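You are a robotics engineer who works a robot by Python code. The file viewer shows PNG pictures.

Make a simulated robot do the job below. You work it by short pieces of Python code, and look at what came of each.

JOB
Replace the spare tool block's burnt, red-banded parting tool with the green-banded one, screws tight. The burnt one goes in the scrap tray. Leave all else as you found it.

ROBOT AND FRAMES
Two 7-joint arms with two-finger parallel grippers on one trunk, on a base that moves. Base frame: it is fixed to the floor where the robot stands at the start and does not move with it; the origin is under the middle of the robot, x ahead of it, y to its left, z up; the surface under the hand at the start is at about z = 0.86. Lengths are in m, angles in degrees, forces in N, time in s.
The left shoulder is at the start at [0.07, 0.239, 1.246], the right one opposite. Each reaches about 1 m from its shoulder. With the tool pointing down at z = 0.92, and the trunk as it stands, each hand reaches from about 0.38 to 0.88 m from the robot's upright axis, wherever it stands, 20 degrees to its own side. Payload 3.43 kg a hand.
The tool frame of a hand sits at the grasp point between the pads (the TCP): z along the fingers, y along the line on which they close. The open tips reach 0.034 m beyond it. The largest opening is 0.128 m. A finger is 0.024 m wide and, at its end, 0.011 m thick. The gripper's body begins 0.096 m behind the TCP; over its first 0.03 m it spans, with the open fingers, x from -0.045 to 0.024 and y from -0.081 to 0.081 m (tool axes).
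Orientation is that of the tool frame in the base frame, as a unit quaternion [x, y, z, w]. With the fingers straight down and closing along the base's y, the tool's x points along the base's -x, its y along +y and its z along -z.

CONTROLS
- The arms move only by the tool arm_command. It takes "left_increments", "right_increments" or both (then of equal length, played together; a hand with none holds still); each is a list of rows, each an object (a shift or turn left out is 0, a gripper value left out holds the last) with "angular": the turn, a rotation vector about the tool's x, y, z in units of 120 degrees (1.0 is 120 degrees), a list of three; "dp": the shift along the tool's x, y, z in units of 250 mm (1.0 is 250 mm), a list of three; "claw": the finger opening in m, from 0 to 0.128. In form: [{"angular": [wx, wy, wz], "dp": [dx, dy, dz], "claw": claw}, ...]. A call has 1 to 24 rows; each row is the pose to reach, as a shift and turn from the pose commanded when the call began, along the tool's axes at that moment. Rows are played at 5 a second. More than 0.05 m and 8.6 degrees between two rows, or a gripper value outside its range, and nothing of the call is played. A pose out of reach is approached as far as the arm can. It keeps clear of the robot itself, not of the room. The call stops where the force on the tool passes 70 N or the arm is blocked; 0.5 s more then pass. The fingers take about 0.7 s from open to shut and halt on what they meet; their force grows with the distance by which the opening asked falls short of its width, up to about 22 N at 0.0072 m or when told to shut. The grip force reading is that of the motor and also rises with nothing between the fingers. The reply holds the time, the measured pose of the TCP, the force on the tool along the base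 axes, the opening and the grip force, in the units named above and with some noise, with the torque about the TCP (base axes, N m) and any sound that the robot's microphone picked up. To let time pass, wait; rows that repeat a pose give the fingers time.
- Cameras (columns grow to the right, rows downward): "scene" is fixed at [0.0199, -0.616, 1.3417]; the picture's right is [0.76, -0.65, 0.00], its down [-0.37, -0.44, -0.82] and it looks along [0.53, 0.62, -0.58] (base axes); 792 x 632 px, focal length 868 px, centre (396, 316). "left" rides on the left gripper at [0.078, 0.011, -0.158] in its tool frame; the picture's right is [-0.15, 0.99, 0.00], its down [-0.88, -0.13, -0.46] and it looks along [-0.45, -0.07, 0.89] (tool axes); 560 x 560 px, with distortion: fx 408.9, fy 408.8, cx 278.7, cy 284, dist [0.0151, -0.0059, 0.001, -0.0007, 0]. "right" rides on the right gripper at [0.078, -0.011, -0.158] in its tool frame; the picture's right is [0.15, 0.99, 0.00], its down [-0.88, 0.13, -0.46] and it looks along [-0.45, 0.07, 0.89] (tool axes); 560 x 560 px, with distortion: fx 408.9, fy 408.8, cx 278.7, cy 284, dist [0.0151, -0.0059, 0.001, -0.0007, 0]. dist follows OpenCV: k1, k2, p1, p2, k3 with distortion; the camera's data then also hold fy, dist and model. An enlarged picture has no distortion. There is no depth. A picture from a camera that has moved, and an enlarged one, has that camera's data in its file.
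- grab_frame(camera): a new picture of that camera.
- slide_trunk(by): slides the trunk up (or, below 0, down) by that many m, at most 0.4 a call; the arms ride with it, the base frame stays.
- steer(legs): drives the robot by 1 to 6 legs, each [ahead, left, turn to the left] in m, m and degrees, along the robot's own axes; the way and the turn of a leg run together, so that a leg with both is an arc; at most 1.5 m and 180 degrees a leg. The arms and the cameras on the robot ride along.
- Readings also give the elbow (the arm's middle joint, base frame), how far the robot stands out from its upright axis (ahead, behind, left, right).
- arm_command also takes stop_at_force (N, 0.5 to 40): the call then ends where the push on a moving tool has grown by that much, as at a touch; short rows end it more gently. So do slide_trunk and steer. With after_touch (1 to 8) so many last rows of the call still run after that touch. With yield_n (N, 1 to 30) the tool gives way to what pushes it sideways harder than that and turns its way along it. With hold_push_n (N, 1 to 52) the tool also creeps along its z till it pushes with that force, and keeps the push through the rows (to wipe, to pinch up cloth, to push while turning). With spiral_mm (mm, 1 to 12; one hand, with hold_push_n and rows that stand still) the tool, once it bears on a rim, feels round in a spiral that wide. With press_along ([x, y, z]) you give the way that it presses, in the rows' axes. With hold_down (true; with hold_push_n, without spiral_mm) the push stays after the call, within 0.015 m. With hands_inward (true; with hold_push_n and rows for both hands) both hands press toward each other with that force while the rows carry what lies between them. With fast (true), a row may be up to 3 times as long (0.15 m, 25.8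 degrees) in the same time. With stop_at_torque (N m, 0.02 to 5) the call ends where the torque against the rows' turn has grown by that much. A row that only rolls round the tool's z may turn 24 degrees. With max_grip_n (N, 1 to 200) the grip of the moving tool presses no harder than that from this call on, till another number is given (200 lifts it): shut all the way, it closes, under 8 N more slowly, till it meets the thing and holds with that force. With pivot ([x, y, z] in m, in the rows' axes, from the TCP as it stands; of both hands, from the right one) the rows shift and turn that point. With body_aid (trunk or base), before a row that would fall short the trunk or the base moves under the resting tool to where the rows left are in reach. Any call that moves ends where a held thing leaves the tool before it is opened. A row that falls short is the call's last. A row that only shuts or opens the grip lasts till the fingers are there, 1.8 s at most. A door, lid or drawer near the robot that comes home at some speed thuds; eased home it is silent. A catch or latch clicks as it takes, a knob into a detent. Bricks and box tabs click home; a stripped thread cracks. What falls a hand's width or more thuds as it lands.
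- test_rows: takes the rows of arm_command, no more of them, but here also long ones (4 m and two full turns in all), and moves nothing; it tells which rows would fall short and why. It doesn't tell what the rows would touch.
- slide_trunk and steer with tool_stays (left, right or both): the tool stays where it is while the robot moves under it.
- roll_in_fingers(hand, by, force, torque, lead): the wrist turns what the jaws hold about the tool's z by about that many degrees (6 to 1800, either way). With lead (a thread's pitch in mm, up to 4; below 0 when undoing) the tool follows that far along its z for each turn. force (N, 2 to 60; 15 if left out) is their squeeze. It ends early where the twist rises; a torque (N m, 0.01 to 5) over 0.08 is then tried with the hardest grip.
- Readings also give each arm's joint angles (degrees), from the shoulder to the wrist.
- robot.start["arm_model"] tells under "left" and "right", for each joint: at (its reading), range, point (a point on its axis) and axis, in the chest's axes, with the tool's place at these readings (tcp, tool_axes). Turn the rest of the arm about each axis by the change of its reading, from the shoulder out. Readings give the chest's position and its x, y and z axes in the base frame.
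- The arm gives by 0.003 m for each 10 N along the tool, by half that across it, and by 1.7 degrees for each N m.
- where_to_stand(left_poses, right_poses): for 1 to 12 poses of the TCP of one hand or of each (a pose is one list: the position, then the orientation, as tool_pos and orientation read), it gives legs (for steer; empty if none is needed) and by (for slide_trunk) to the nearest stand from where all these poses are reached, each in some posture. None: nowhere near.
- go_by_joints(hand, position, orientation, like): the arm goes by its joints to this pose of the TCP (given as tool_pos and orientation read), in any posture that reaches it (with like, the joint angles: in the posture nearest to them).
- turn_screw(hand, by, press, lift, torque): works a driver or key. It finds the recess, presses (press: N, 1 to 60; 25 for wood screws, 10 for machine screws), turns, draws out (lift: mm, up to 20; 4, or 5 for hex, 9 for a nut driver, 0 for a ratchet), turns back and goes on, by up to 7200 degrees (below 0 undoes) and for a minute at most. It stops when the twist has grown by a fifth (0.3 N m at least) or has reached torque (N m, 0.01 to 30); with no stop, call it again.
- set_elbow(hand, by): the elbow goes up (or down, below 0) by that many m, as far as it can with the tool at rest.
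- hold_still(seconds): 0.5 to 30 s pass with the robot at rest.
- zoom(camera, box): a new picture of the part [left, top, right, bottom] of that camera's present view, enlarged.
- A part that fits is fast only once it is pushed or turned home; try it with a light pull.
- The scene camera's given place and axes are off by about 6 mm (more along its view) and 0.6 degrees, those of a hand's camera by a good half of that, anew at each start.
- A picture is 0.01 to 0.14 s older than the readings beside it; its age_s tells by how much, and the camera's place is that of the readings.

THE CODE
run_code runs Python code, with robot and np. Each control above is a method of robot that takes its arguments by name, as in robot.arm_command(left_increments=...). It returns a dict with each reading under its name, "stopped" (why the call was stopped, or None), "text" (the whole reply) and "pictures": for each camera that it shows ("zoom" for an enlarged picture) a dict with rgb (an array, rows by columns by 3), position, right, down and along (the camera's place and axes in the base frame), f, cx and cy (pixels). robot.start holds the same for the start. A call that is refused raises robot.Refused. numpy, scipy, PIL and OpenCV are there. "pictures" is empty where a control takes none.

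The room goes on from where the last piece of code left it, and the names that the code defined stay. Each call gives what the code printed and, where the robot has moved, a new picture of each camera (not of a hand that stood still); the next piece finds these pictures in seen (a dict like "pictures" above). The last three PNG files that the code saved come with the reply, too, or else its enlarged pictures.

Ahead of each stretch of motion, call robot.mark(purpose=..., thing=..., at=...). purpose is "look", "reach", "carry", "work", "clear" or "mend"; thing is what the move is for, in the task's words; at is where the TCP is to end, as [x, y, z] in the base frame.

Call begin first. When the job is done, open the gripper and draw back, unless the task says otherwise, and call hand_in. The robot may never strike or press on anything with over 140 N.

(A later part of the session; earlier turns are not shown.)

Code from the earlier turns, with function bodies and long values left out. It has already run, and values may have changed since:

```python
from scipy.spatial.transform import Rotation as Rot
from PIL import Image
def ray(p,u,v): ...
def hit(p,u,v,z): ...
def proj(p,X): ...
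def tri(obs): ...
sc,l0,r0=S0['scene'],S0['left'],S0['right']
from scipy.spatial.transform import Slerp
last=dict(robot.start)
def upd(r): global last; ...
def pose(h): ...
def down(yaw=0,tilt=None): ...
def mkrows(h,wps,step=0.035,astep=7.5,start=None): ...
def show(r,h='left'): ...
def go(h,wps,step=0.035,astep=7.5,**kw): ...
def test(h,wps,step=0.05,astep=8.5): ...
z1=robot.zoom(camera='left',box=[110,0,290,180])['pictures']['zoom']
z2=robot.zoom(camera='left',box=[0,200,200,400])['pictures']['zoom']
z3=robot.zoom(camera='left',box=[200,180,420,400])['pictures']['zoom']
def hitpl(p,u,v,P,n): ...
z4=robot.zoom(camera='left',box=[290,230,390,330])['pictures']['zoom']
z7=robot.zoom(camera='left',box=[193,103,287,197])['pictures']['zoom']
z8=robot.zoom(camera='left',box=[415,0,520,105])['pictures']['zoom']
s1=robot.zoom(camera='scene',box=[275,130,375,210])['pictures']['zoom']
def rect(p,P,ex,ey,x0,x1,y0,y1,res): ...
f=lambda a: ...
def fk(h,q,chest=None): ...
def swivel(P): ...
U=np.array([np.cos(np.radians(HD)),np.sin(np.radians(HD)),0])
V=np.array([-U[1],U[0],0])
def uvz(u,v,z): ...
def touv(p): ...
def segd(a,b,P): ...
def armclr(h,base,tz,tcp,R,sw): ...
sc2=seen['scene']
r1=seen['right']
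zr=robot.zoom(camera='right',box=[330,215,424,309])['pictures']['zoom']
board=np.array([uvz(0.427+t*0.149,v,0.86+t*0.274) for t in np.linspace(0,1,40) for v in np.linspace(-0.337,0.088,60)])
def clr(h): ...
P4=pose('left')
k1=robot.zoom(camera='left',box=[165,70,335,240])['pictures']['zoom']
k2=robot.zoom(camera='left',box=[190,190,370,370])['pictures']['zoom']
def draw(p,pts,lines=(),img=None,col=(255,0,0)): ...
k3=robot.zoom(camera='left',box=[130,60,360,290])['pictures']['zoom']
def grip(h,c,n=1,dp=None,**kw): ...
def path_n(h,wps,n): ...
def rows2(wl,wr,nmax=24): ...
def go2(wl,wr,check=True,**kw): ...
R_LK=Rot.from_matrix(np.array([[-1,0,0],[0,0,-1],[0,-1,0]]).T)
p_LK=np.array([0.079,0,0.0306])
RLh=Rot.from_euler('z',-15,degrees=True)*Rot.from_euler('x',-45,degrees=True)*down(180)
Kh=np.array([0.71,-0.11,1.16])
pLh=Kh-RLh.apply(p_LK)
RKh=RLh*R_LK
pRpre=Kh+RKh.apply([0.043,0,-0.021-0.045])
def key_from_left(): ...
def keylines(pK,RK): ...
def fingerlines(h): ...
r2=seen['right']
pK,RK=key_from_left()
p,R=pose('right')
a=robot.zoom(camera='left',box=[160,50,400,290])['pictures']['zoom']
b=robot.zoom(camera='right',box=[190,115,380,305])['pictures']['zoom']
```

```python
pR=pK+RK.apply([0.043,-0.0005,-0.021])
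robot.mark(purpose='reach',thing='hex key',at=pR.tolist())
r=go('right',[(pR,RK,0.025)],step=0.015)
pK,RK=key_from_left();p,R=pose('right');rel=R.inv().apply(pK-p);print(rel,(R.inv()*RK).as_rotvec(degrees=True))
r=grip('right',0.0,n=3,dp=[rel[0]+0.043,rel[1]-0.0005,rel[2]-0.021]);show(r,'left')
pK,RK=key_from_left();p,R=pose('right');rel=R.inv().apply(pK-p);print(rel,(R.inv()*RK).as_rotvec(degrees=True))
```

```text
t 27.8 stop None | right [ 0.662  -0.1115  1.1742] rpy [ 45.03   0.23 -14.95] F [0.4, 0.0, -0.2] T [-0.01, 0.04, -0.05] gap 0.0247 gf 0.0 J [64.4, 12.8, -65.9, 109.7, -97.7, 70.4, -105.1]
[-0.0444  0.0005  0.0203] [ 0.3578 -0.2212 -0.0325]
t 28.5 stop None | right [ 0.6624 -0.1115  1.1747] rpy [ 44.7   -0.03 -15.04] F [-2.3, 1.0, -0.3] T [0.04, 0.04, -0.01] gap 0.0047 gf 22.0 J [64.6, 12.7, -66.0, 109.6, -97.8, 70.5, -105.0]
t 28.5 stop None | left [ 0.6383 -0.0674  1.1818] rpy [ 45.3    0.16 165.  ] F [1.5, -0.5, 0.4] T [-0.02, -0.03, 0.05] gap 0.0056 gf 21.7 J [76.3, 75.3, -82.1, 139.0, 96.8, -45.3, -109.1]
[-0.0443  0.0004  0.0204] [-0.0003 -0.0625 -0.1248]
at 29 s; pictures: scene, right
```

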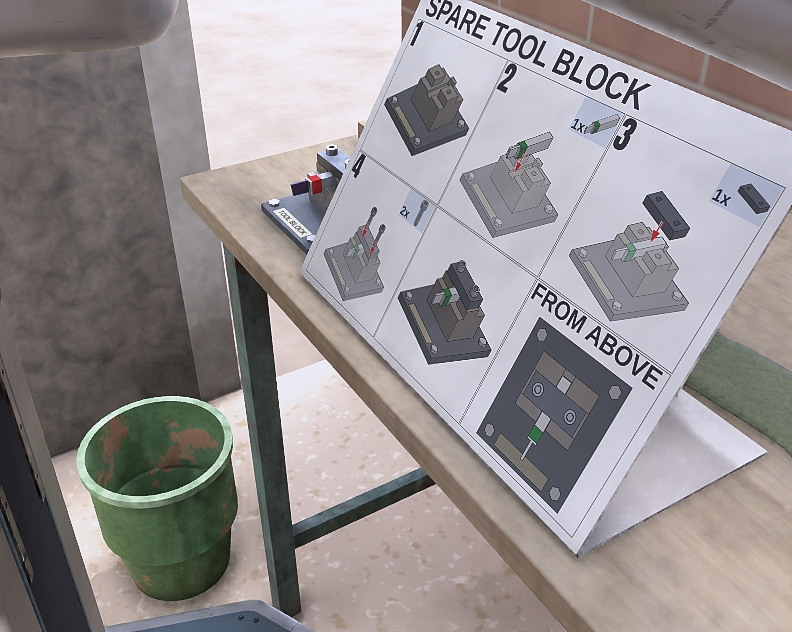

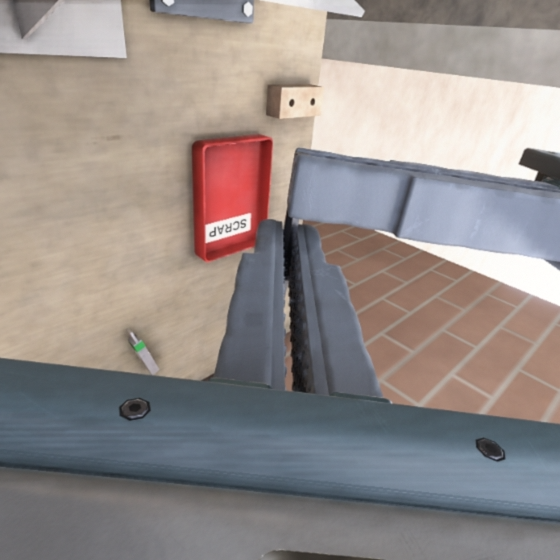

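```python
p_RK=rel.copy();p_RK[1]=0;R_RK=Rot.identity()
HAND=dict(L=pose('left'),R=pose('right'),JL=last['left_joint angles'],JR=last['right_joint angles'])
h1=robot.zoom(camera='left',box=[160,50,400,290])['pictures']['zoom']
p,R=pose('left');q=p+R.apply([0,0,-0.04])
robot.mark(purpose='clear',thing='hex key',at=q.tolist())
rows=[{'claw':0.025},{'claw':0.025},{'claw':0.025,'dp':[0,0,-0.015/0.25]},{'claw':0.025,'dp':[0,0,-0.04/0.25]}]
r=upd(robot.arm_command(left_increments=rows));show(r,'left');show(r,'right')
def key_from_right():
    p,R=pose('right');return p+R.apply(p_RK),R*R_RK
a=robot.zoom(camera='left',box=[160,40,360,240])['pictures']['zoom']
Image.fromarray(np.hstack([h1['rgb'],draw(a,[],keylines(*key_from_right())+fingerlines('right'))])).save('a.png')
# rectified view of the screw heads
A=rect(z1,uvz(0.5264,0.174,0.9376),-V,U,-0.035,0.035,-0.012,0.012,0.00006)
Image.fromarray(A).save('b.png')
```

```text
t 30.2 stop None | left [ 0.6449 -0.0407  1.2094] rpy [ 45.3    0.12 165.1 ] F [0.9, 0.3, 0.9] T [0.05, -0.03, 0.01] gap 0.0249 gf 0.0 J [78.3, 79.9, -79.1, 138.6, 105.4, -48.6, -114.9]
t 30.2 stop None | right [ 0.6639 -0.1127  1.1742] rpy [ 44.7   -0.03 -15.04] F [-0.1, 0.4, 0.0] T [0.02, -0.01, 0.01] gap 0.0047 gf 21.5 J [64.6, 12.8, -65.9, 109.5, -97.8, 70.5, -105.2]
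at 30 s; pictures: scene, left, a.png, b.png
```

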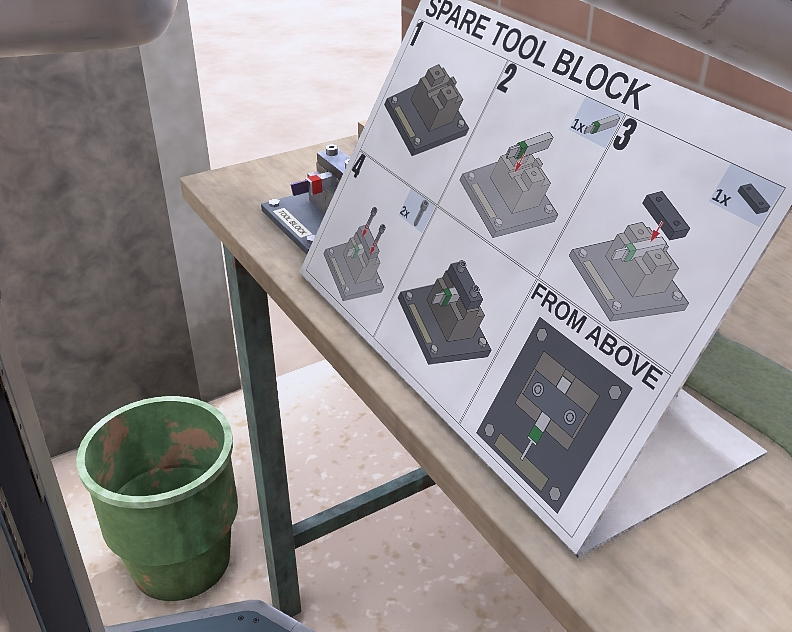

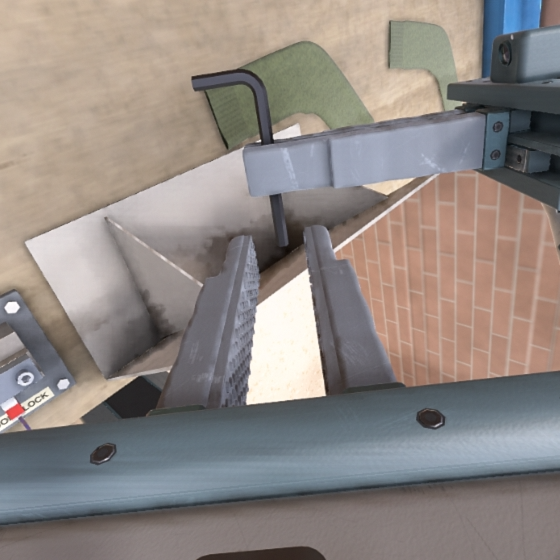

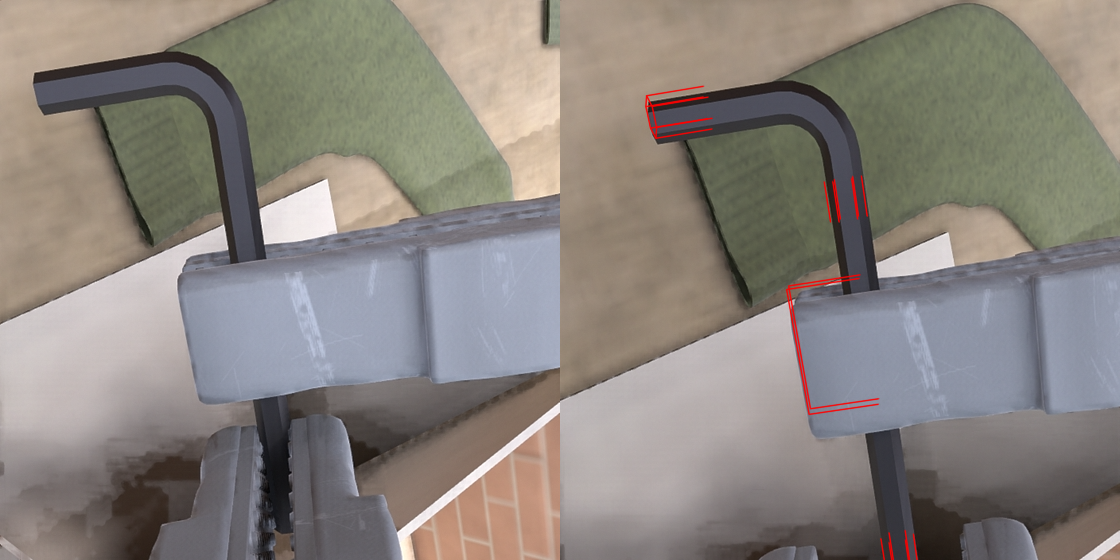

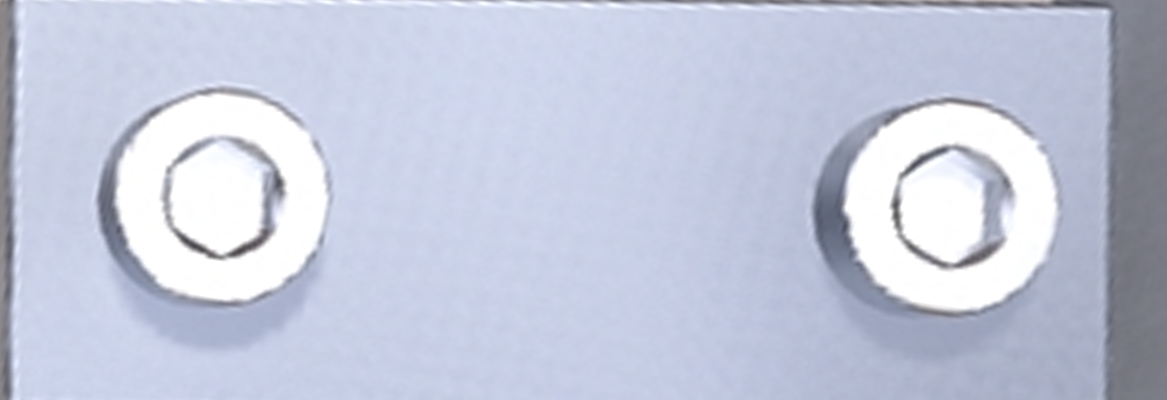

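```python
def tilted(yaw,tilt): return Rot.from_euler('z',yaw,degrees=True)*Rot.from_euler('y',-tilt,degrees=True)*down(0)
robot.mark(purpose='carry',thing='hex key',at=[0.593,0.109,1.0])
r=go2([([0.76,0.06,1.23],tilted(-112,25),0.06)],[([0.75,-0.21,1.235],down(-125),None)])
r=upd(robot.steer(legs=[[-0.224,0.053,18.8]]));show(r,'left');show(r,'right');clr('left');clr('right');print(r['robot x, y, heading'],r['trunk travel left (down, up)'])
```

```text
t 34.8 stop None | left [0.7621 0.0608 1.2295] rpy [  -0.46  -25.05 -112.03] F [-0.8, 0.4, 0.6] T [0.01, 0.01, -0.01] gap 0.0597 gf 0.1 J [91.8, 78.5, -81.1, 118.0, 112.6, -81.3, -44.1]
left arm axis to board: upper 0.365 fore 0.406 wrist 0.209 swivel -7
t 34.8 stop None | right [ 0.7495 -0.2093  1.2347] rpy [  -0.05    0.15 -124.82] F [0.1, 0.1, -0.2] T [0.0, 0.0, -0.02] gap 0.0047 gf 22.1 J [93.9, -0.9, -80.7, 78.4, -88.2, 99.5, -3.4]
right arm axis to board: upper 0.282 fore 0.283 wrist 0.218 swivel -5
t 40.8 stop stopped in leg 1: the robot was blocked (the scanner: something stands in the base's way); the commanded pose is now the measured one | left [0.5573 0.3169 1.2312] rpy [ -0.29 -24.98 -96.58] F [-0.1, 0.4, 0.8] T [0.04, -0.01, 0.02] gap 0.0597 gf 0.1 J [91.8, 78.5, -81.1, 118.0, 112.6, -81.3, -44.1]
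t 40.8 stop stopped in leg 1: the robot was blocked (the scanner: something stands in the base's way); the commanded pose is now the measured one | right [0.6181 0.0528 1.2343] rpy [  -0.01   -0.41 -109.54] F [-0.2, 0.3, 0.1] T [-0.01, 0.0, 0.0] gap 0.0047 gf 22.3 J [93.9, -1.2, -80.9, 78.0, -88.2, 99.7, -3.5]
left arm axis to board: upper 0.585 fore 0.520 wrist 0.333 swivel -7
right arm axis to board: upper 0.298 fore 0.298 wrist 0.120 swivel -5
[0.012, 0.0587, -12.5] [-0.862, 0.078]
at 41 s; pictures: scene, right, left
```

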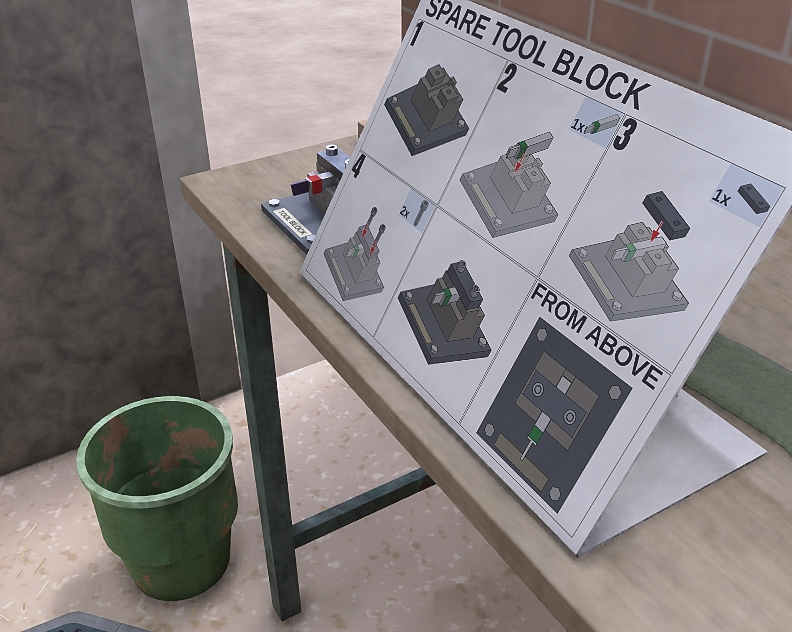

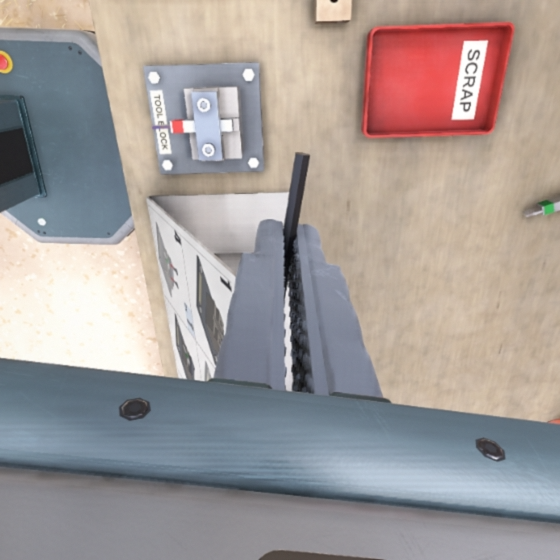

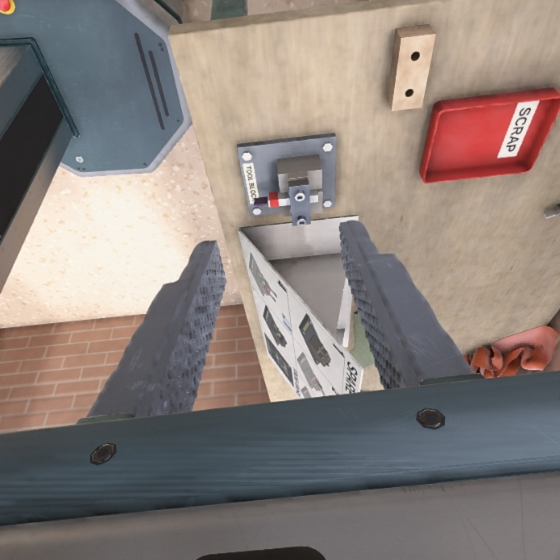

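```python
l7=seen['left'];r3=seen['right']
def zm(cam,X,w=None):
    p=robot.grab_frame(camera=cam)['pictures'][cam];u,v=proj(p,X)
    if cam=='scene':
        w=w or 100;h=w*632/792
    else:
        w=w or 94;h=w
    H,W=p['rgb'].shape[:2];u=np.clip(u,w/2,W-w/2);v=np.clip(v,h/2,H-h/2)
    return robot.zoom(camera=cam,box=[int(round(u-w/2)),int(round(v-h/2)),int(round(u-w/2))+int(w),int(round(v-h/2))+int(round(h))])['pictures']['zoom']
C0=uvz(0.522,0.174,0.9376)
a1=zm('left',C0);b1=zm('right',C0)
Image.fromarray(np.hstack([a1['rgb'],b1['rgb']])).resize((1680,840),Image.BICUBIC).save('a.png')
A=rect(a1,uvz(0.5264,0.174,0.9376),-V,U,-0.036,0.036,-0.012,0.012,0.00006)
B=rect(b1,uvz(0.5264,0.174,0.9376),-V,U,-0.036,0.036,-0.012,0.012,0.00006)
Image.fromarray(np.vstack([A[:400],B[:400]])).save('b.png')
```

```text
at 41 s; pictures: a.png, b.png
```

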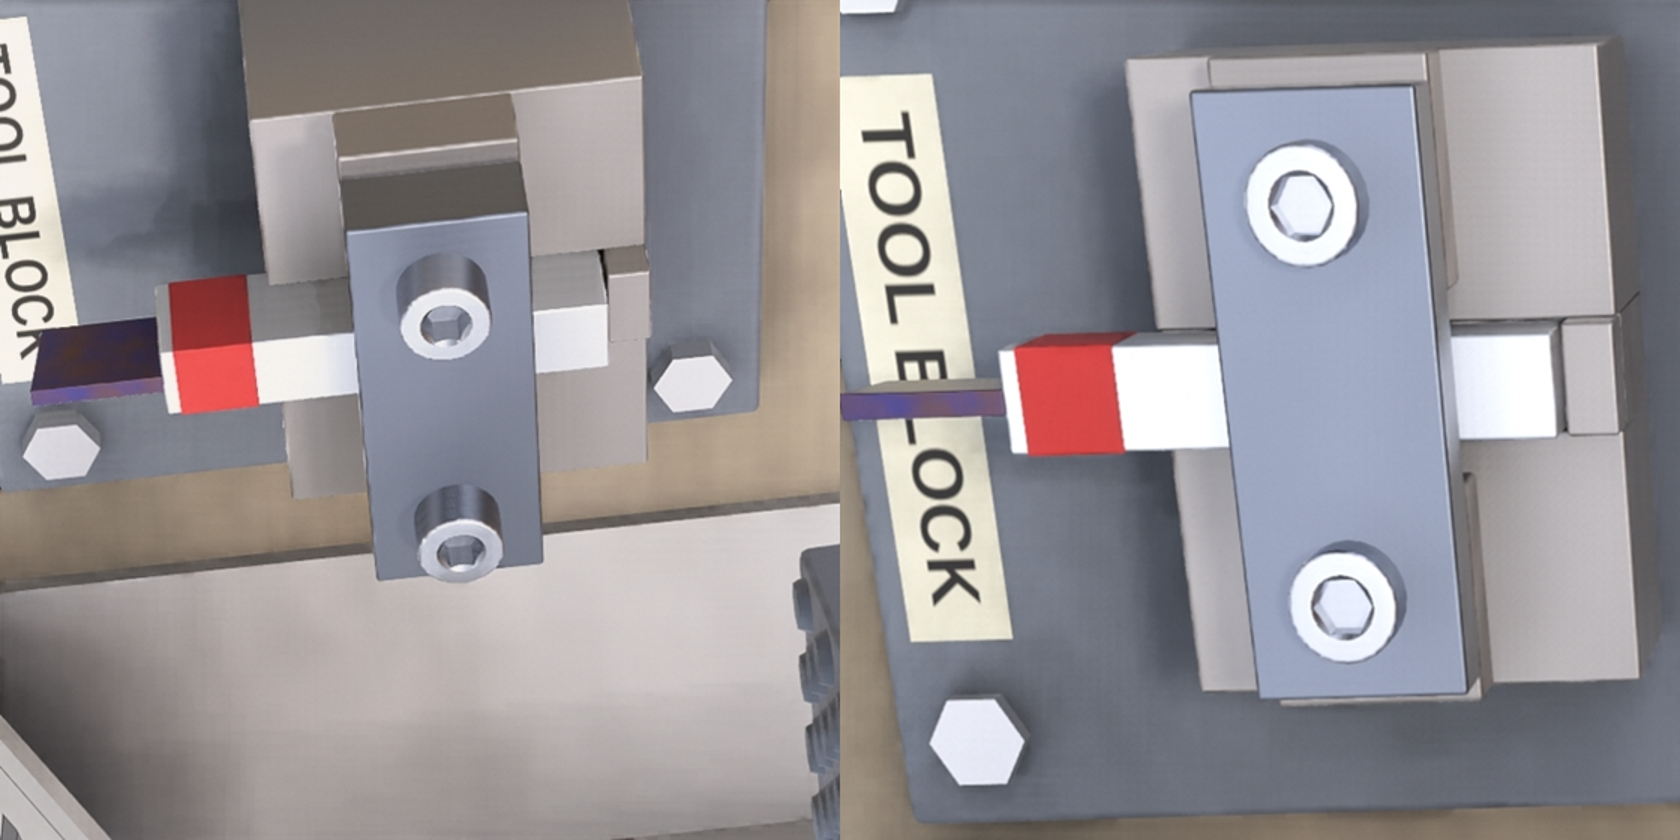

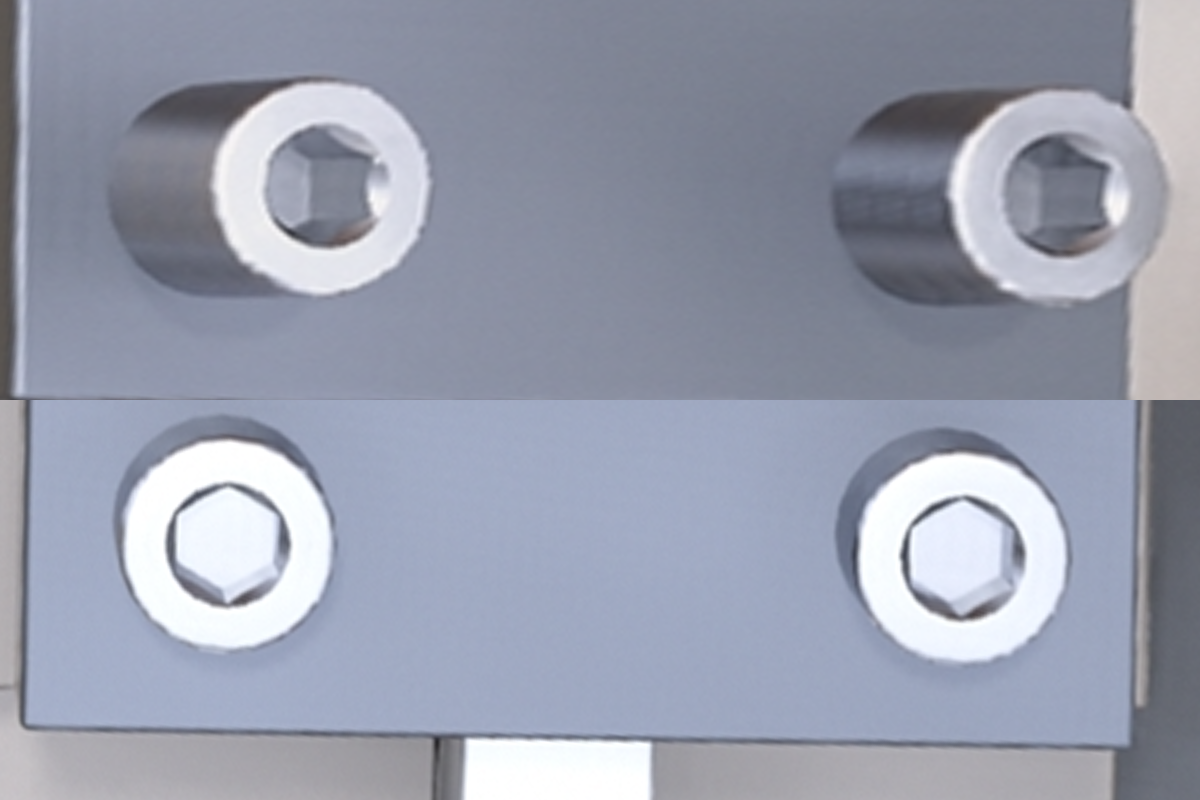

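```python
from scipy.optimize import least_squares
q15=lambda u,v,o=0:((u-o+0.5)/1.5-0.5,(v+0.5)/1.5-0.5)
OBS=[] # (name,cam,stand,pic,u,v)
def ob(cam,st,p,**pts):
    for n,(u,v) in pts.items(): OBS.append((n,cam,st,p,u,v))
ob('left',0,z1,SL=(331,326),SR=(171,349),cFL=(368,267),cFR=(124,302),cBL=(384,368),cBR=(148,402),bFL=(404,62),bFR=(81,113),bBL=(461,445),bBR=(173,485))
ob('scene',-1,s1,SL=(447,132),cFL=(331,180))
ob('scene',-1,sc,bFL=(274.5,201.5))
ob('left',2,a1,SL=q15(446,323),SR=q15(460,550),cFL=q15(348,232),cBL=q15(527,211),cFR=q15(378,580),cBR=q15(543,562),bBR=q15(693,381),bFR=q15(61,449))
ob('right',2,b1,SL=q15(1301,205,840),SR=q15(1343,606,840),cFL=q15(1191,92,840),cBL=q15(1414,86,840),cFR=q15(1259,698,840),cBR=q15(1466,693,840),bFR=q15(977,740,840))
ob('left',2,l7,H1=(409,93),H2=(415.5,56),bFL=(247,157.5),bBL=(328,147))
ob('right',2,r3,bFL=(154,77),bBL=(249,75),bBR=(253.5,163))
ob('left',0,l0,H1=(137,381),H2=(176,381),bFL=(26,182.5),bBL=(55,295))
ob('right',0,r0,bFL=(504,262),bFR=(415,233))
ob('left',0,z3,H1=(337,115),H2=(432,103))
ob('right',1,r2,H1=(289,99),H2=(308,99))
ob('left',1,k1,K6=(333,302),KE=(369,533),KT=(114,77));ob('left',1,k3,K6=(342,306),KE=(378,530),KT=(111,73))
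ob('left',0,z7,K6=(282,335),KE=(155,459),KT=(290,114));ob('left',0,z2,K6=(27,340),KT=(141,314));ob('right',1,zr,K6=(309,302))
ob('left',0,z4,G1=(434,344),G2=(409,377),G3=(187,283),G4=(132,234));ob('left',0,z8,G1=(495,239),G2=(475,298),G3=(149,335),G4=(59,311))
ob('scene',-1,sc2,B1=(784,188),B2=(625,116));ob('right',1,r1,B1=(154,217),B2=(339,184))
CAL={c:np.zeros(6) for c in ('left','right','scene')}
def corr(p,cam,c=None,b=None):
    c=CAL[cam] if c is None else c
    M=np.array([p['right'],p['down'],p['along']]).T;q=dict(p)
    pos=np.array(p['position'])+M@c[:3];M2=M@Rot.from_rotvec(c[3:]).as_matrix()
    if b is not None:
        Rb=Rot.from_rotvec([0,0,b[2]]).as_matrix();pos=Rb@pos+[b[0],b[1],0];M2=Rb@M2
    q.update(position=pos,right=M2[:,0],down=M2[:,1],along=M2[:,2]);return q
FIX=[] # (cam,pic,world point,u,v,sigma px)
FIX.append(('left',k2,P4[0]+P4[1].apply([0.011,0,0.034]),(674+995)/2-560,(151+105)/2,5))
KN=dict(K6=0.8658,KE=0.8658,KT=0.8658,G1=0.8758,G2=0.8758,G3=0.8758)
def ba(bs=1e-5,verbose=False):
    names=sorted({o[0] for o in OBS});X0=[tri([(o[3],o[4],o[5]) for o in OBS if o[0]==n])[0] for n in names];cams=['left','right','scene']
    ns=max(o[2] for o in OBS)
    def res(x):
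        C={c:x[6*i:6*i+6] for i,c in enumerate(cams)};Bs=x[18:18+3*ns].reshape(-1,3);X=dict(zip(names,x[18+3*ns:].reshape(-1,3)));r=[]
        for n,c,st,p,u,v in OBS:
            q=corr(p,c,C[c],Bs[st-1] if st>0 else None);d=np.linalg.norm(X[n]-q['position'])
            r+=list((proj(q,X[n])-[u,v])/np.hypot(1.0,p['f']*np.hypot(0.0012,0.0003/d)))
        for c,p,W,u,v,s in FIX: r+=list((proj(corr(p,c,C[c]),W)-[u,v])/s)
        for c in cams:
            k=1 if c=='scene' else 0.55;r+=list(C[c][:3]/0.004/k)+list(C[c][3:]/0.007/k)
        r+=list(Bs.ravel()/bs)
        r+=[(X[n][2]-z)/0.0005 for n,z in KN.items()]
        return np.array(r)
    s=least_squares(res,np.r_[np.zeros(18+3*ns),np.ravel(X0)],x_scale=0.001)
    x=s.x;print('cost',2*s.cost,'n',len(s.fun)-len(x),'base',x[18:18+3*ns])
    for i,c in enumerate(cams): print(c,x[6*i:6*i+3]*1000,np.degrees(x[6*i+3:6*i+6]))
    if verbose:
        for i,o in enumerate(OBS):
            if np.abs(s.fun[2*i:2*i+2]).max()>2: print(o[:3],s.fun[2*i:2*i+2])
    return {c:x[6*i:6*i+6] for i,c in enumerate(cams)},dict(zip(names,x[18+3*ns:].reshape(-1,3))),x[18:18+3*ns].reshape(-1,3)
C1,X1,_=ba(1e-5,True);print(X1['SL'],X1['SR'])
C2,X2,B2=ba(0.005,True);print(X2['SL'],X2['SR'])
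```

```text
cost 66.98411691989925 n 83 base [ 0. -0.  0. -0.  0.  0.]
left [-0.9946 -1.1017  0.1356] [ 0.125  -0.1974  0.0122]
right [-3.7241  1.894   0.7325] [-0.0231 -0.0663 -0.2086]
scene [-3.0578  0.2229  4.8585] [0.0253 0.0946 0.1729]
('K6', 'left', 1) [ 2.8427 -0.3806]
('KE', 'left', 1) [ 2.5319 -0.8114]
('KT', 'left', 1) [ 2.6154 -0.5889]
('KE', 'left', 1) [-2.0717  0.3013]
('KT', 'left', 1) [-2.3481  0.4128]
[0.5476 0.1146 0.9379] [0.5404 0.0711 0.9374]
cost 52.252076974539825 n 83 base [ 0.0007 -0.0022  0.0034 -0.0021  0.0014  0.0007]
left [-1.3787 -1.222  -1.8628] [0.0451 0.0623 0.0025]
right [-1.8498  1.8763  1.9532] [-0.0227 -0.1118 -0.098 ]
scene [-2.2566  0.3975  3.8353] [0.0506 0.0143 0.1991]
('K6', 'left', 1) [ 2.0601 -0.5215]
('KE', 'left', 1) [ 2.1688 -0.6517]
[0.5475 0.1156 0.9381] [0.5404 0.0722 0.9381]
at 41 s; pictures: none, as the robot has not moved
```

```python
CAL={c:(C1[c]+C2[c])/2 for c in C1}
SL=np.array([0.5478,0.1148,0.938]);SR=np.array([0.5407,0.0714,0.938]);BH=-9.3
HB=[((-0.045,0.024),(-0.081,0.081),(-0.126,-0.096)),((-0.06,0.035),(-0.085,0.085),(-0.19,-0.115)),((0.02,0.11),(-0.045,0.045),(-0.2,-0.135)),((-0.014,0.014),(-0.026,0.026),(-0.096,0.034)),((-0.05,0.05),(-0.05,0.05),(-0.29,-0.19))]
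def handclr(p,R,extra=()):
    B=R.inv().apply(board-p);out=[]
    for bx in list(HB)+list(extra):
        lo=np.array([b[0] for b in bx]);hi=np.array([b[1] for b in bx])
        out.append(np.linalg.norm(np.maximum(0,np.maximum(lo-B,B-hi)),axis=1).min())
    return np.array(out)
KEYBOX=[((-0.048,0.048),(-0.003,0.003),(0.017,0.024)),((-0.048,-0.04),(-0.003,0.003),(0.017,0.053))]
def tip_R(): return p_RK+R_RK.apply([0,0,0.0324])
def keypose(S,psi,dz):
    R=down(psi-180)*R_RK.inv();return S+[0,0,dz]-R.apply(tip_R()),R
for S in (SL,SR):
    for a in (-30,0,20,40,60,90,150,180,200,220):
        print(a,handclr(*keypose(S,BH+a,-0.005),KEYBOX))
p1,R1=keypose(SL,BH,0.008);print(p1)
wr=[([0.61,0.135,1.18],down(-165),None),(p1+[0.002,0.012,0.08],R1,None),(p1,R1,None)]
def pathclr(h,rows,extra=()):
    p0,R0=pose(h)
    return np.array([handclr(p0+R0.apply(np.array(r['dp'])*0.25),R0*Rot.from_rotvec(np.array(r['angular'])*120,degrees=True),extra).min() for r in rows])
LV=(np.array([0.5478+0.225*np.cos(np.radians(110)),0.1148+0.225*np.sin(np.radians(110)),1.06]),tilted(-70,25))
a=rows2([(LV[0],LV[1],0.128)],wr);print(pathclr('right',a['right_increments'],KEYBOX));print(robot.test_rows(**a)['text'])
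for ang in (0,60,120,180):
  for S in (SL,SR): print(ang,[armclr('right',(0.012,0.0587,-12.5),0.14,*keypose(S,BH+ang,-0.005),sw)[2] for sw in (-30,-15,0)])
```

```text
-30 [0.0056 0.0034 0.0203 0.0558 0.0447 0.1044 0.1079]
0 [0.025  0.0208 0.0619 0.0803 0.0697 0.1081 0.1081]
20 [0.0298 0.0262 0.0886 0.0929 0.0793 0.1073 0.1073]
40 [0.0447 0.0308 0.1155 0.1067 0.0803 0.1071 0.1071]
60 [0.0698 0.0514 0.1402 0.1201 0.0875 0.1076 0.1076]
90 [0.1053 0.0901 0.1702 0.1365 0.1085 0.1076 0.1076]
150 [0.0669 0.0611 0.1474 0.0997 0.103  0.108  0.108 ]
180 [0.0327 0.0269 0.1143 0.081  0.0841 0.1041 0.1079]
200 [0.0267 0.0262 0.0899 0.0628 0.0797 0.0824 0.1069]
220 [0.0151 0.0178 0.0653 0.0495 0.0772 0.0517 0.1066]
-30 [0.     0.     0.     0.0152 0.0418 0.0676 0.0677]
0 [0.     0.     0.0205 0.0366 0.0434 0.0669 0.0669]
20 [0.     0.     0.0476 0.0496 0.0493 0.0664 0.0664]
40 [0.0077 0.     0.0733 0.0634 0.0522 0.0665 0.0665]
60 [0.0315 0.0115 0.0968 0.0764 0.054  0.0672 0.0672]
90 [0.0613 0.0462 0.1263 0.0926 0.0701 0.0665 0.0665]
150 [0.0467 0.0411 0.1221 0.0557 0.0823 0.0677 0.0677]
180 [0.0208 0.0167 0.0981 0.037  0.064  0.0601 0.0666]
200 [0.     0.     0.0796 0.0188 0.0543 0.0418 0.0659]
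220 [0.     0.     0.0581 0.0055 0.0522 0.0182 0.0659]
[0.5916 0.1076 0.9988]
[0.0463 0.0459 0.0507 0.0601 0.0725 0.0865 0.098  0.1062 0.1022 0.0976 0.0715 0.0452 0.0293 0.0208]
every row is in reach
0 [np.float64(0.094), np.float64(0.102), np.float64(0.113)]
0 [np.float64(0.087), np.float64(0.094), np.float64(0.101)]
60 [np.float64(0.11), np.float64(0.118), np.float64(0.13)]
60 [np.float64(0.1), np.float64(0.107), np.float64(0.116)]
120 [np.float64(0.128), np.float64(0.133), np.float64(0.144)]
120 [np.float64(0.121), np.float64(0.125), np.float64(0.133)]
180 [np.float64(0.134), np.float64(0.137), np.float64(0.145)]
180 [np.float64(0.131), np.float64(0.134), np.float64(0.138)]
at 41 s; pictures: scene
```

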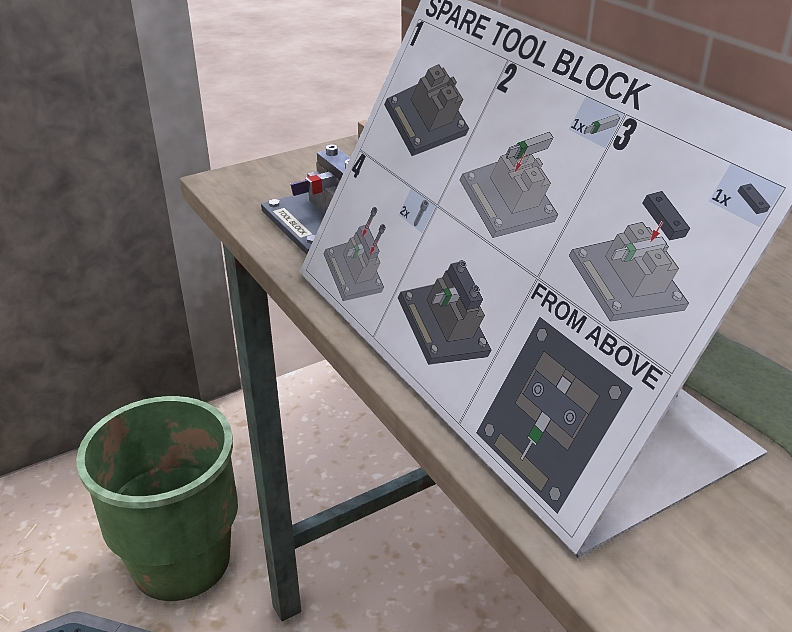

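```python
robot.mark(purpose='carry',thing='hex key to the left screw',at=p1.tolist())
r=upd(robot.arm_command(**a));show(r,'left');show(r,'right');clr('right')
def circle(C,rad,n=24): 
    P=[C+rad*np.array([np.cos(t),np.sin(t),0]) for t in np.linspace(0,2*np.pi,n+1)];return list(zip(P[:-1],P[1:]))[::2]
def look2(S,over=True):
    global za,zs
    za=corr(zm('left',S+[0,0,0.01]),'left');zs=corr(zm('scene',S+[0,0,0.01],w=100),'scene')
    L=keylines(*key_from_right())+circle(S,0.0065) if over else []
    A=draw(za,[],L);B=draw(zs,[],L)[36:596]
    Image.fromarray(np.hstack([A,B])).save('a.png')
look2(SL)
```

```text
t 45.2 stop None | left [0.4729 0.327  1.0598] rpy [  0.01 -24.7  -70.25] F [0.0, 0.1, -0.1] T [-0.02, -0.02, 0.0] gap 0.128 gf 0.0 J [71.2, 89.6, -92.9, 137.7, 77.1, -51.2, -9.1]
t 45.2 stop None | right [0.5912 0.1099 0.9982] rpy [ -0.46  -0.04 170.48] F [-0.6, -0.4, 1.1] T [-0.01, 0.0, -0.01] gap 0.0047 gf 21.4 J [76.3, -6.3, -94.3, 75.5, -102.6, 83.5, 79.9]
right arm axis to board: upper 0.181 fore 0.122 wrist 0.105 swivel -5
at 45 s; pictures: scene, right, left, a.png
```

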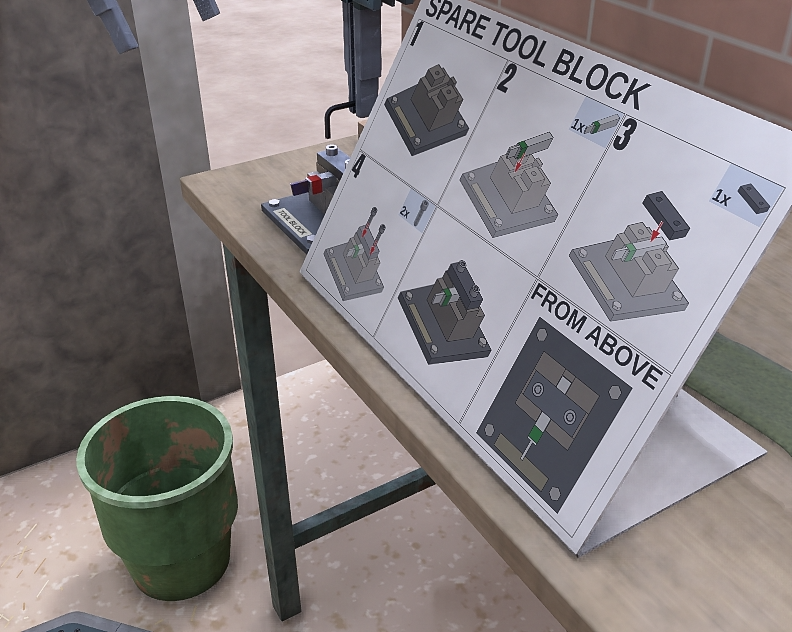

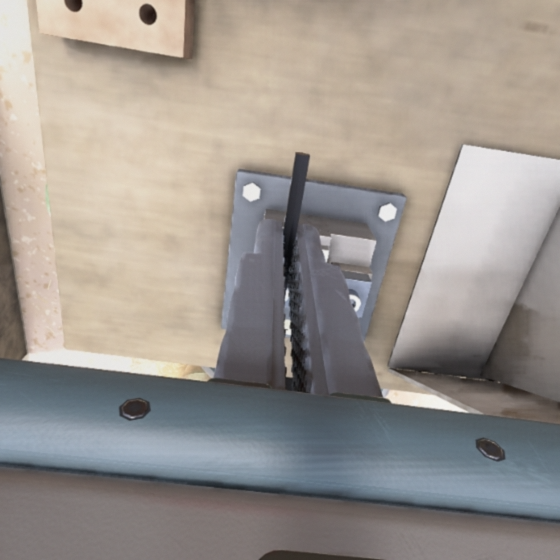

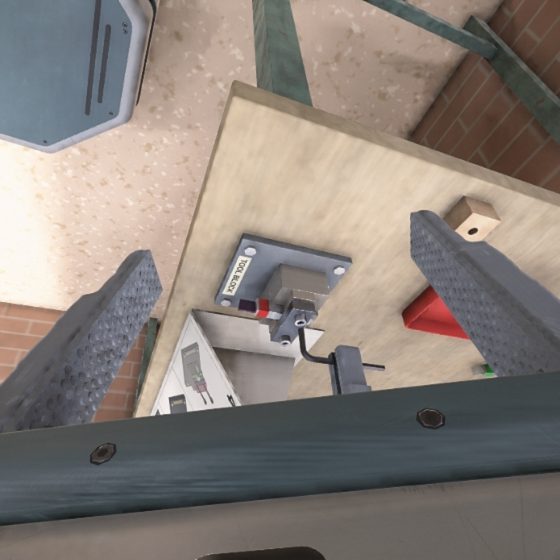

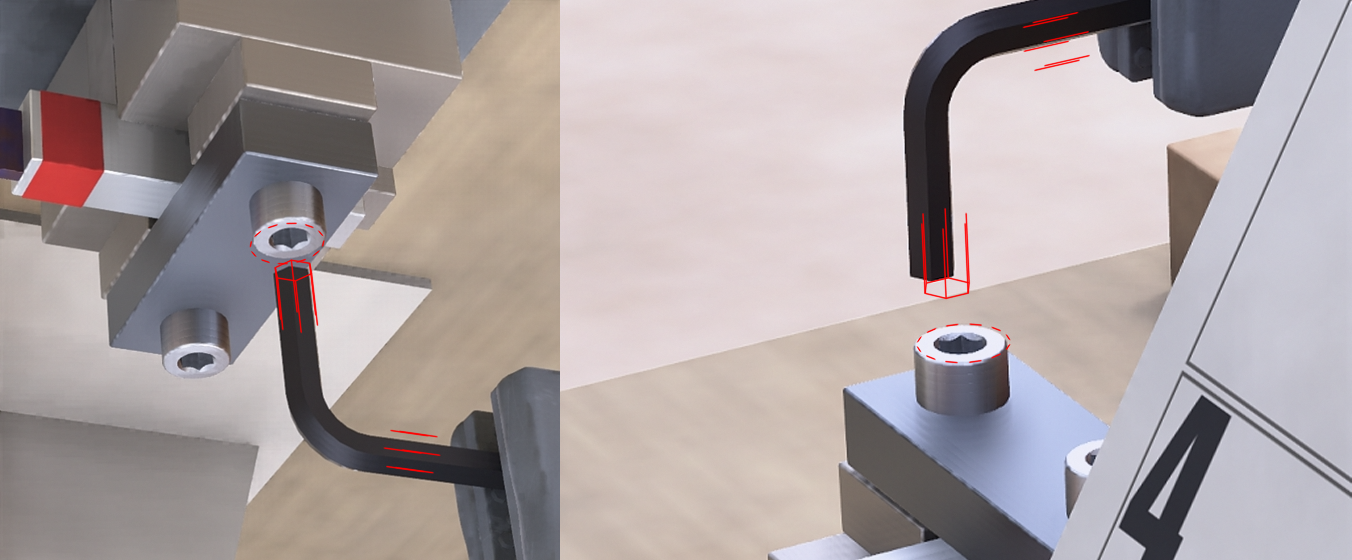

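```python
from scipy.ndimage import map_coordinates,gaussian_filter
def projN(p,X):
    X=X-p['position'];c2=X@p['along'];return np.stack([p['cx']+p['f']*(X@p['right'])/c2,p['cy']+p['f']*(X@p['down'])/c2],-1)
def key_sections(zmax=0.0315):
    RB=0.0095;rc=0.003464;an=np.radians(np.arange(0,360,60));S=[]
    def sec(c,n,t): S.append((np.array(c),np.array(c)+rc*(np.cos(an)[:,None]*np.array(n)+np.sin(an)[:,None]*np.array([0,1,0])),np.array(t,float)))
    for z in np.linspace(zmax,0.011,12): sec([0,0,z],[1,0,0],[0,0,1])
    for x in np.linspace(0.011,0.021,6): sec([x,0,0],[0,0,1],[1,0,0])
    return S
def fitkey(pics,pK,RK,zmax=0.0305,rs=1.5,vis=False):
    S=key_sections(zmax);G=[gaussian_filter(p['rgb'].astype(float).mean(2),0.8) for p in pics]
    def sil(p,x):
        R=Rot.from_rotvec(x[3:])*RK;o=pK+RK.apply([0,0,0.0324])+x[:3]-R.apply([0,0,0.0324]);P=[];N=[]
        for c,Vs,t in S:
            c2=projN(p,o+R.apply(np.array([c,c+t*1e-3])));d=c2[1]-c2[0];d/=np.linalg.norm(d);n=np.array([-d[1],d[0]])
            v=projN(p,o+R.apply(Vs));s=(v-c2[0])@n
            P+=[v[s.argmax()],v[s.argmin()]];N+=[n,-n]
        return np.array(P),np.array(N)
    def samp(g,P): return map_coordinates(g,[P[...,1],P[...,0]],order=1,mode='constant',cval=np.nan)
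    x=np.zeros(6);sh=[]
    for p,g in zip(pics,G):
        P,N=sil(p,x);gg=np.minimum(g,110);D=np.stack(np.meshgrid(np.arange(-45,46),np.arange(-45,46)),-1).reshape(-1,1,2)
        e=np.nansum(samp(gg,P+3*N+D)-samp(gg,P-3*N+D),1);sh.append(D[e.argmax(),0])
    for it in range(4):
        T=[]
        for i,(p,g) in enumerate(zip(pics,G)):
            P,N=sil(p,x)
            if it==0: P=P+sh[i]
            s=np.arange(-6,6.01,0.25);Q=P[:,None]+s[None,:,None]*N[:,None]
            a_,b_=samp(g,Q-1.2*N[:,None]),samp(g,Q+1.2*N[:,None]);e=np.nan_to_num((b_-a_)*(samp(g,Q-3.5*N[:,None])<75))
            T.append((P+s[e.argmax(1)][:,None]*N,e.max(1)>15))
        def res(x):
            r=[]
            for p,(Q,ok) in zip(pics,T):
                P,N=sil(p,x);r+=list((((P-Q)*N).sum(1))[ok]/0.7)
            return np.r_[r,x[3:]/np.radians(rs),x[:3]/0.004]
        s_=least_squares(res,x,x_scale=1e-3,loss='soft_l1');x=s_.x
    R=Rot.from_rotvec(x[3:])*RK;tip=pK+RK.apply([0,0,0.0324])+x[:3]
    print('fit: shift mm',x[:3]*1000,'rot(K axes) deg',RK.inv().apply(np.degrees(x[3:])),'rms',np.sqrt(np.mean(s_.fun**2)).round(2),'n',[int(t[1].sum()) for t in T])
    if vis:
        L=keylines(tip-R.apply([0,0,0.0324]),R);Image.fromarray(np.hstack([draw(p,[],L)[:560] for p in pics])).save('a.png')
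    return tip,R
SLv,e=tri([(za,288,239),(zs,401,380)]);print(SLv,e)
SRv=hit(za,195,360,SLv[2]);print(SRv,np.linalg.norm(SRv-SLv),np.degrees(np.arctan2(*(SLv-SRv)[[1,0]]))-90)
tip,RKv=fitkey([za,zs],*key_from_right(),vis=True);print('tip-screw',(tip-SLv)*1000,'axis',RKv.apply([0,0,1]),'psi',np.degrees(np.arctan2(*RKv.apply([1,0,0])[[1,0]])))
```

```text
[0.5479 0.1155 0.9375] [5.0714822051674205e-05, 5.071482205188505e-05]
[0.5407 0.0728 0.9375] 0.043261851189556166 -9.57280594813605
fit: shift mm [-1.101   1.8657  2.6279] rot(K axes) deg [ 0.1723 -0.1924 -0.5209] rms 0.46 n [36, 36]
tip-screw [-1.5139  4.0267 10.5181] axis [-0.0022  0.0115 -0.9999] psi -8.994940156506937
at 45 s; pictures: a.png
```

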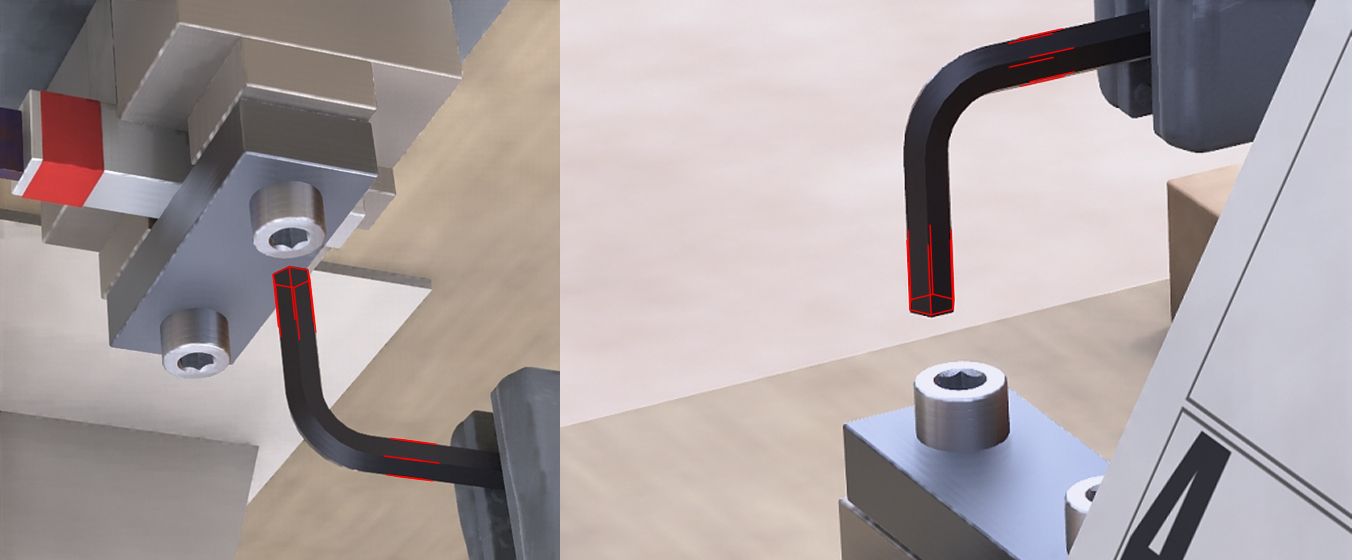

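```python
SRv=SLv+0.044*np.array([np.sin(np.radians(BH)),-np.cos(np.radians(BH)),0])
def tcp_for_tip(tip,RKv,tip_t,psi):
    """TCP target that takes the seen key (tip,RKv) to tip_t, upright, with lever heading psi"""
    p,R=pose('right');D=down(psi-180)*RKv.inv();return tip_t+D.apply(p-tip),D*R
def meas(S,zmax=0.0305):
    global tip,RKv,za,zs
    za=corr(zm('left',S+[0,0,0.012]),'left');zs=corr(zm('scene',S+[0,0,0.012],w=100),'scene')
    tip,RKv=fitkey([za,zs],*key_from_right(),zmax=zmax,vis=True)
    print('tip-screw',(tip-S)*1000,'axis',RKv.apply([0,0,1]),'psi',np.degrees(np.arctan2(*RKv.apply([1,0,0])[[1,0]])).round(2),'screw px',proj(za,S),proj(zs,S))
q,Q=tcp_for_tip(tip,RKv,SLv+[0,0,0.002],BH)
r=go('right',[(q,Q,None)],step=0.004)
meas(SLv)
```

```text
t 46.4 stop None | right [0.592  0.1051 0.9905] rpy [  0.44   0.27 170.6 ] F [0.9, -0.3, 0.2] T [-0.03, -0.01, 0.0] gap 0.0047 gf 22.6 J [75.9, -6.5, -95.1, 75.0, -103.3, 83.4, 79.7]
fit: shift mm [-0.5915  2.8896  2.6885] rot(K axes) deg [ 1.2962 -0.0721  1.2065] rms 0.62 n [36, 36]
tip-screw [-0.0778 -0.6964  2.6439] axis [ 0.006   0.0142 -0.9999] psi -10.61 screw px [285.1692 229.3115] [408.8045 395.8682]
at 46 s; pictures: scene, right, a.png
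```

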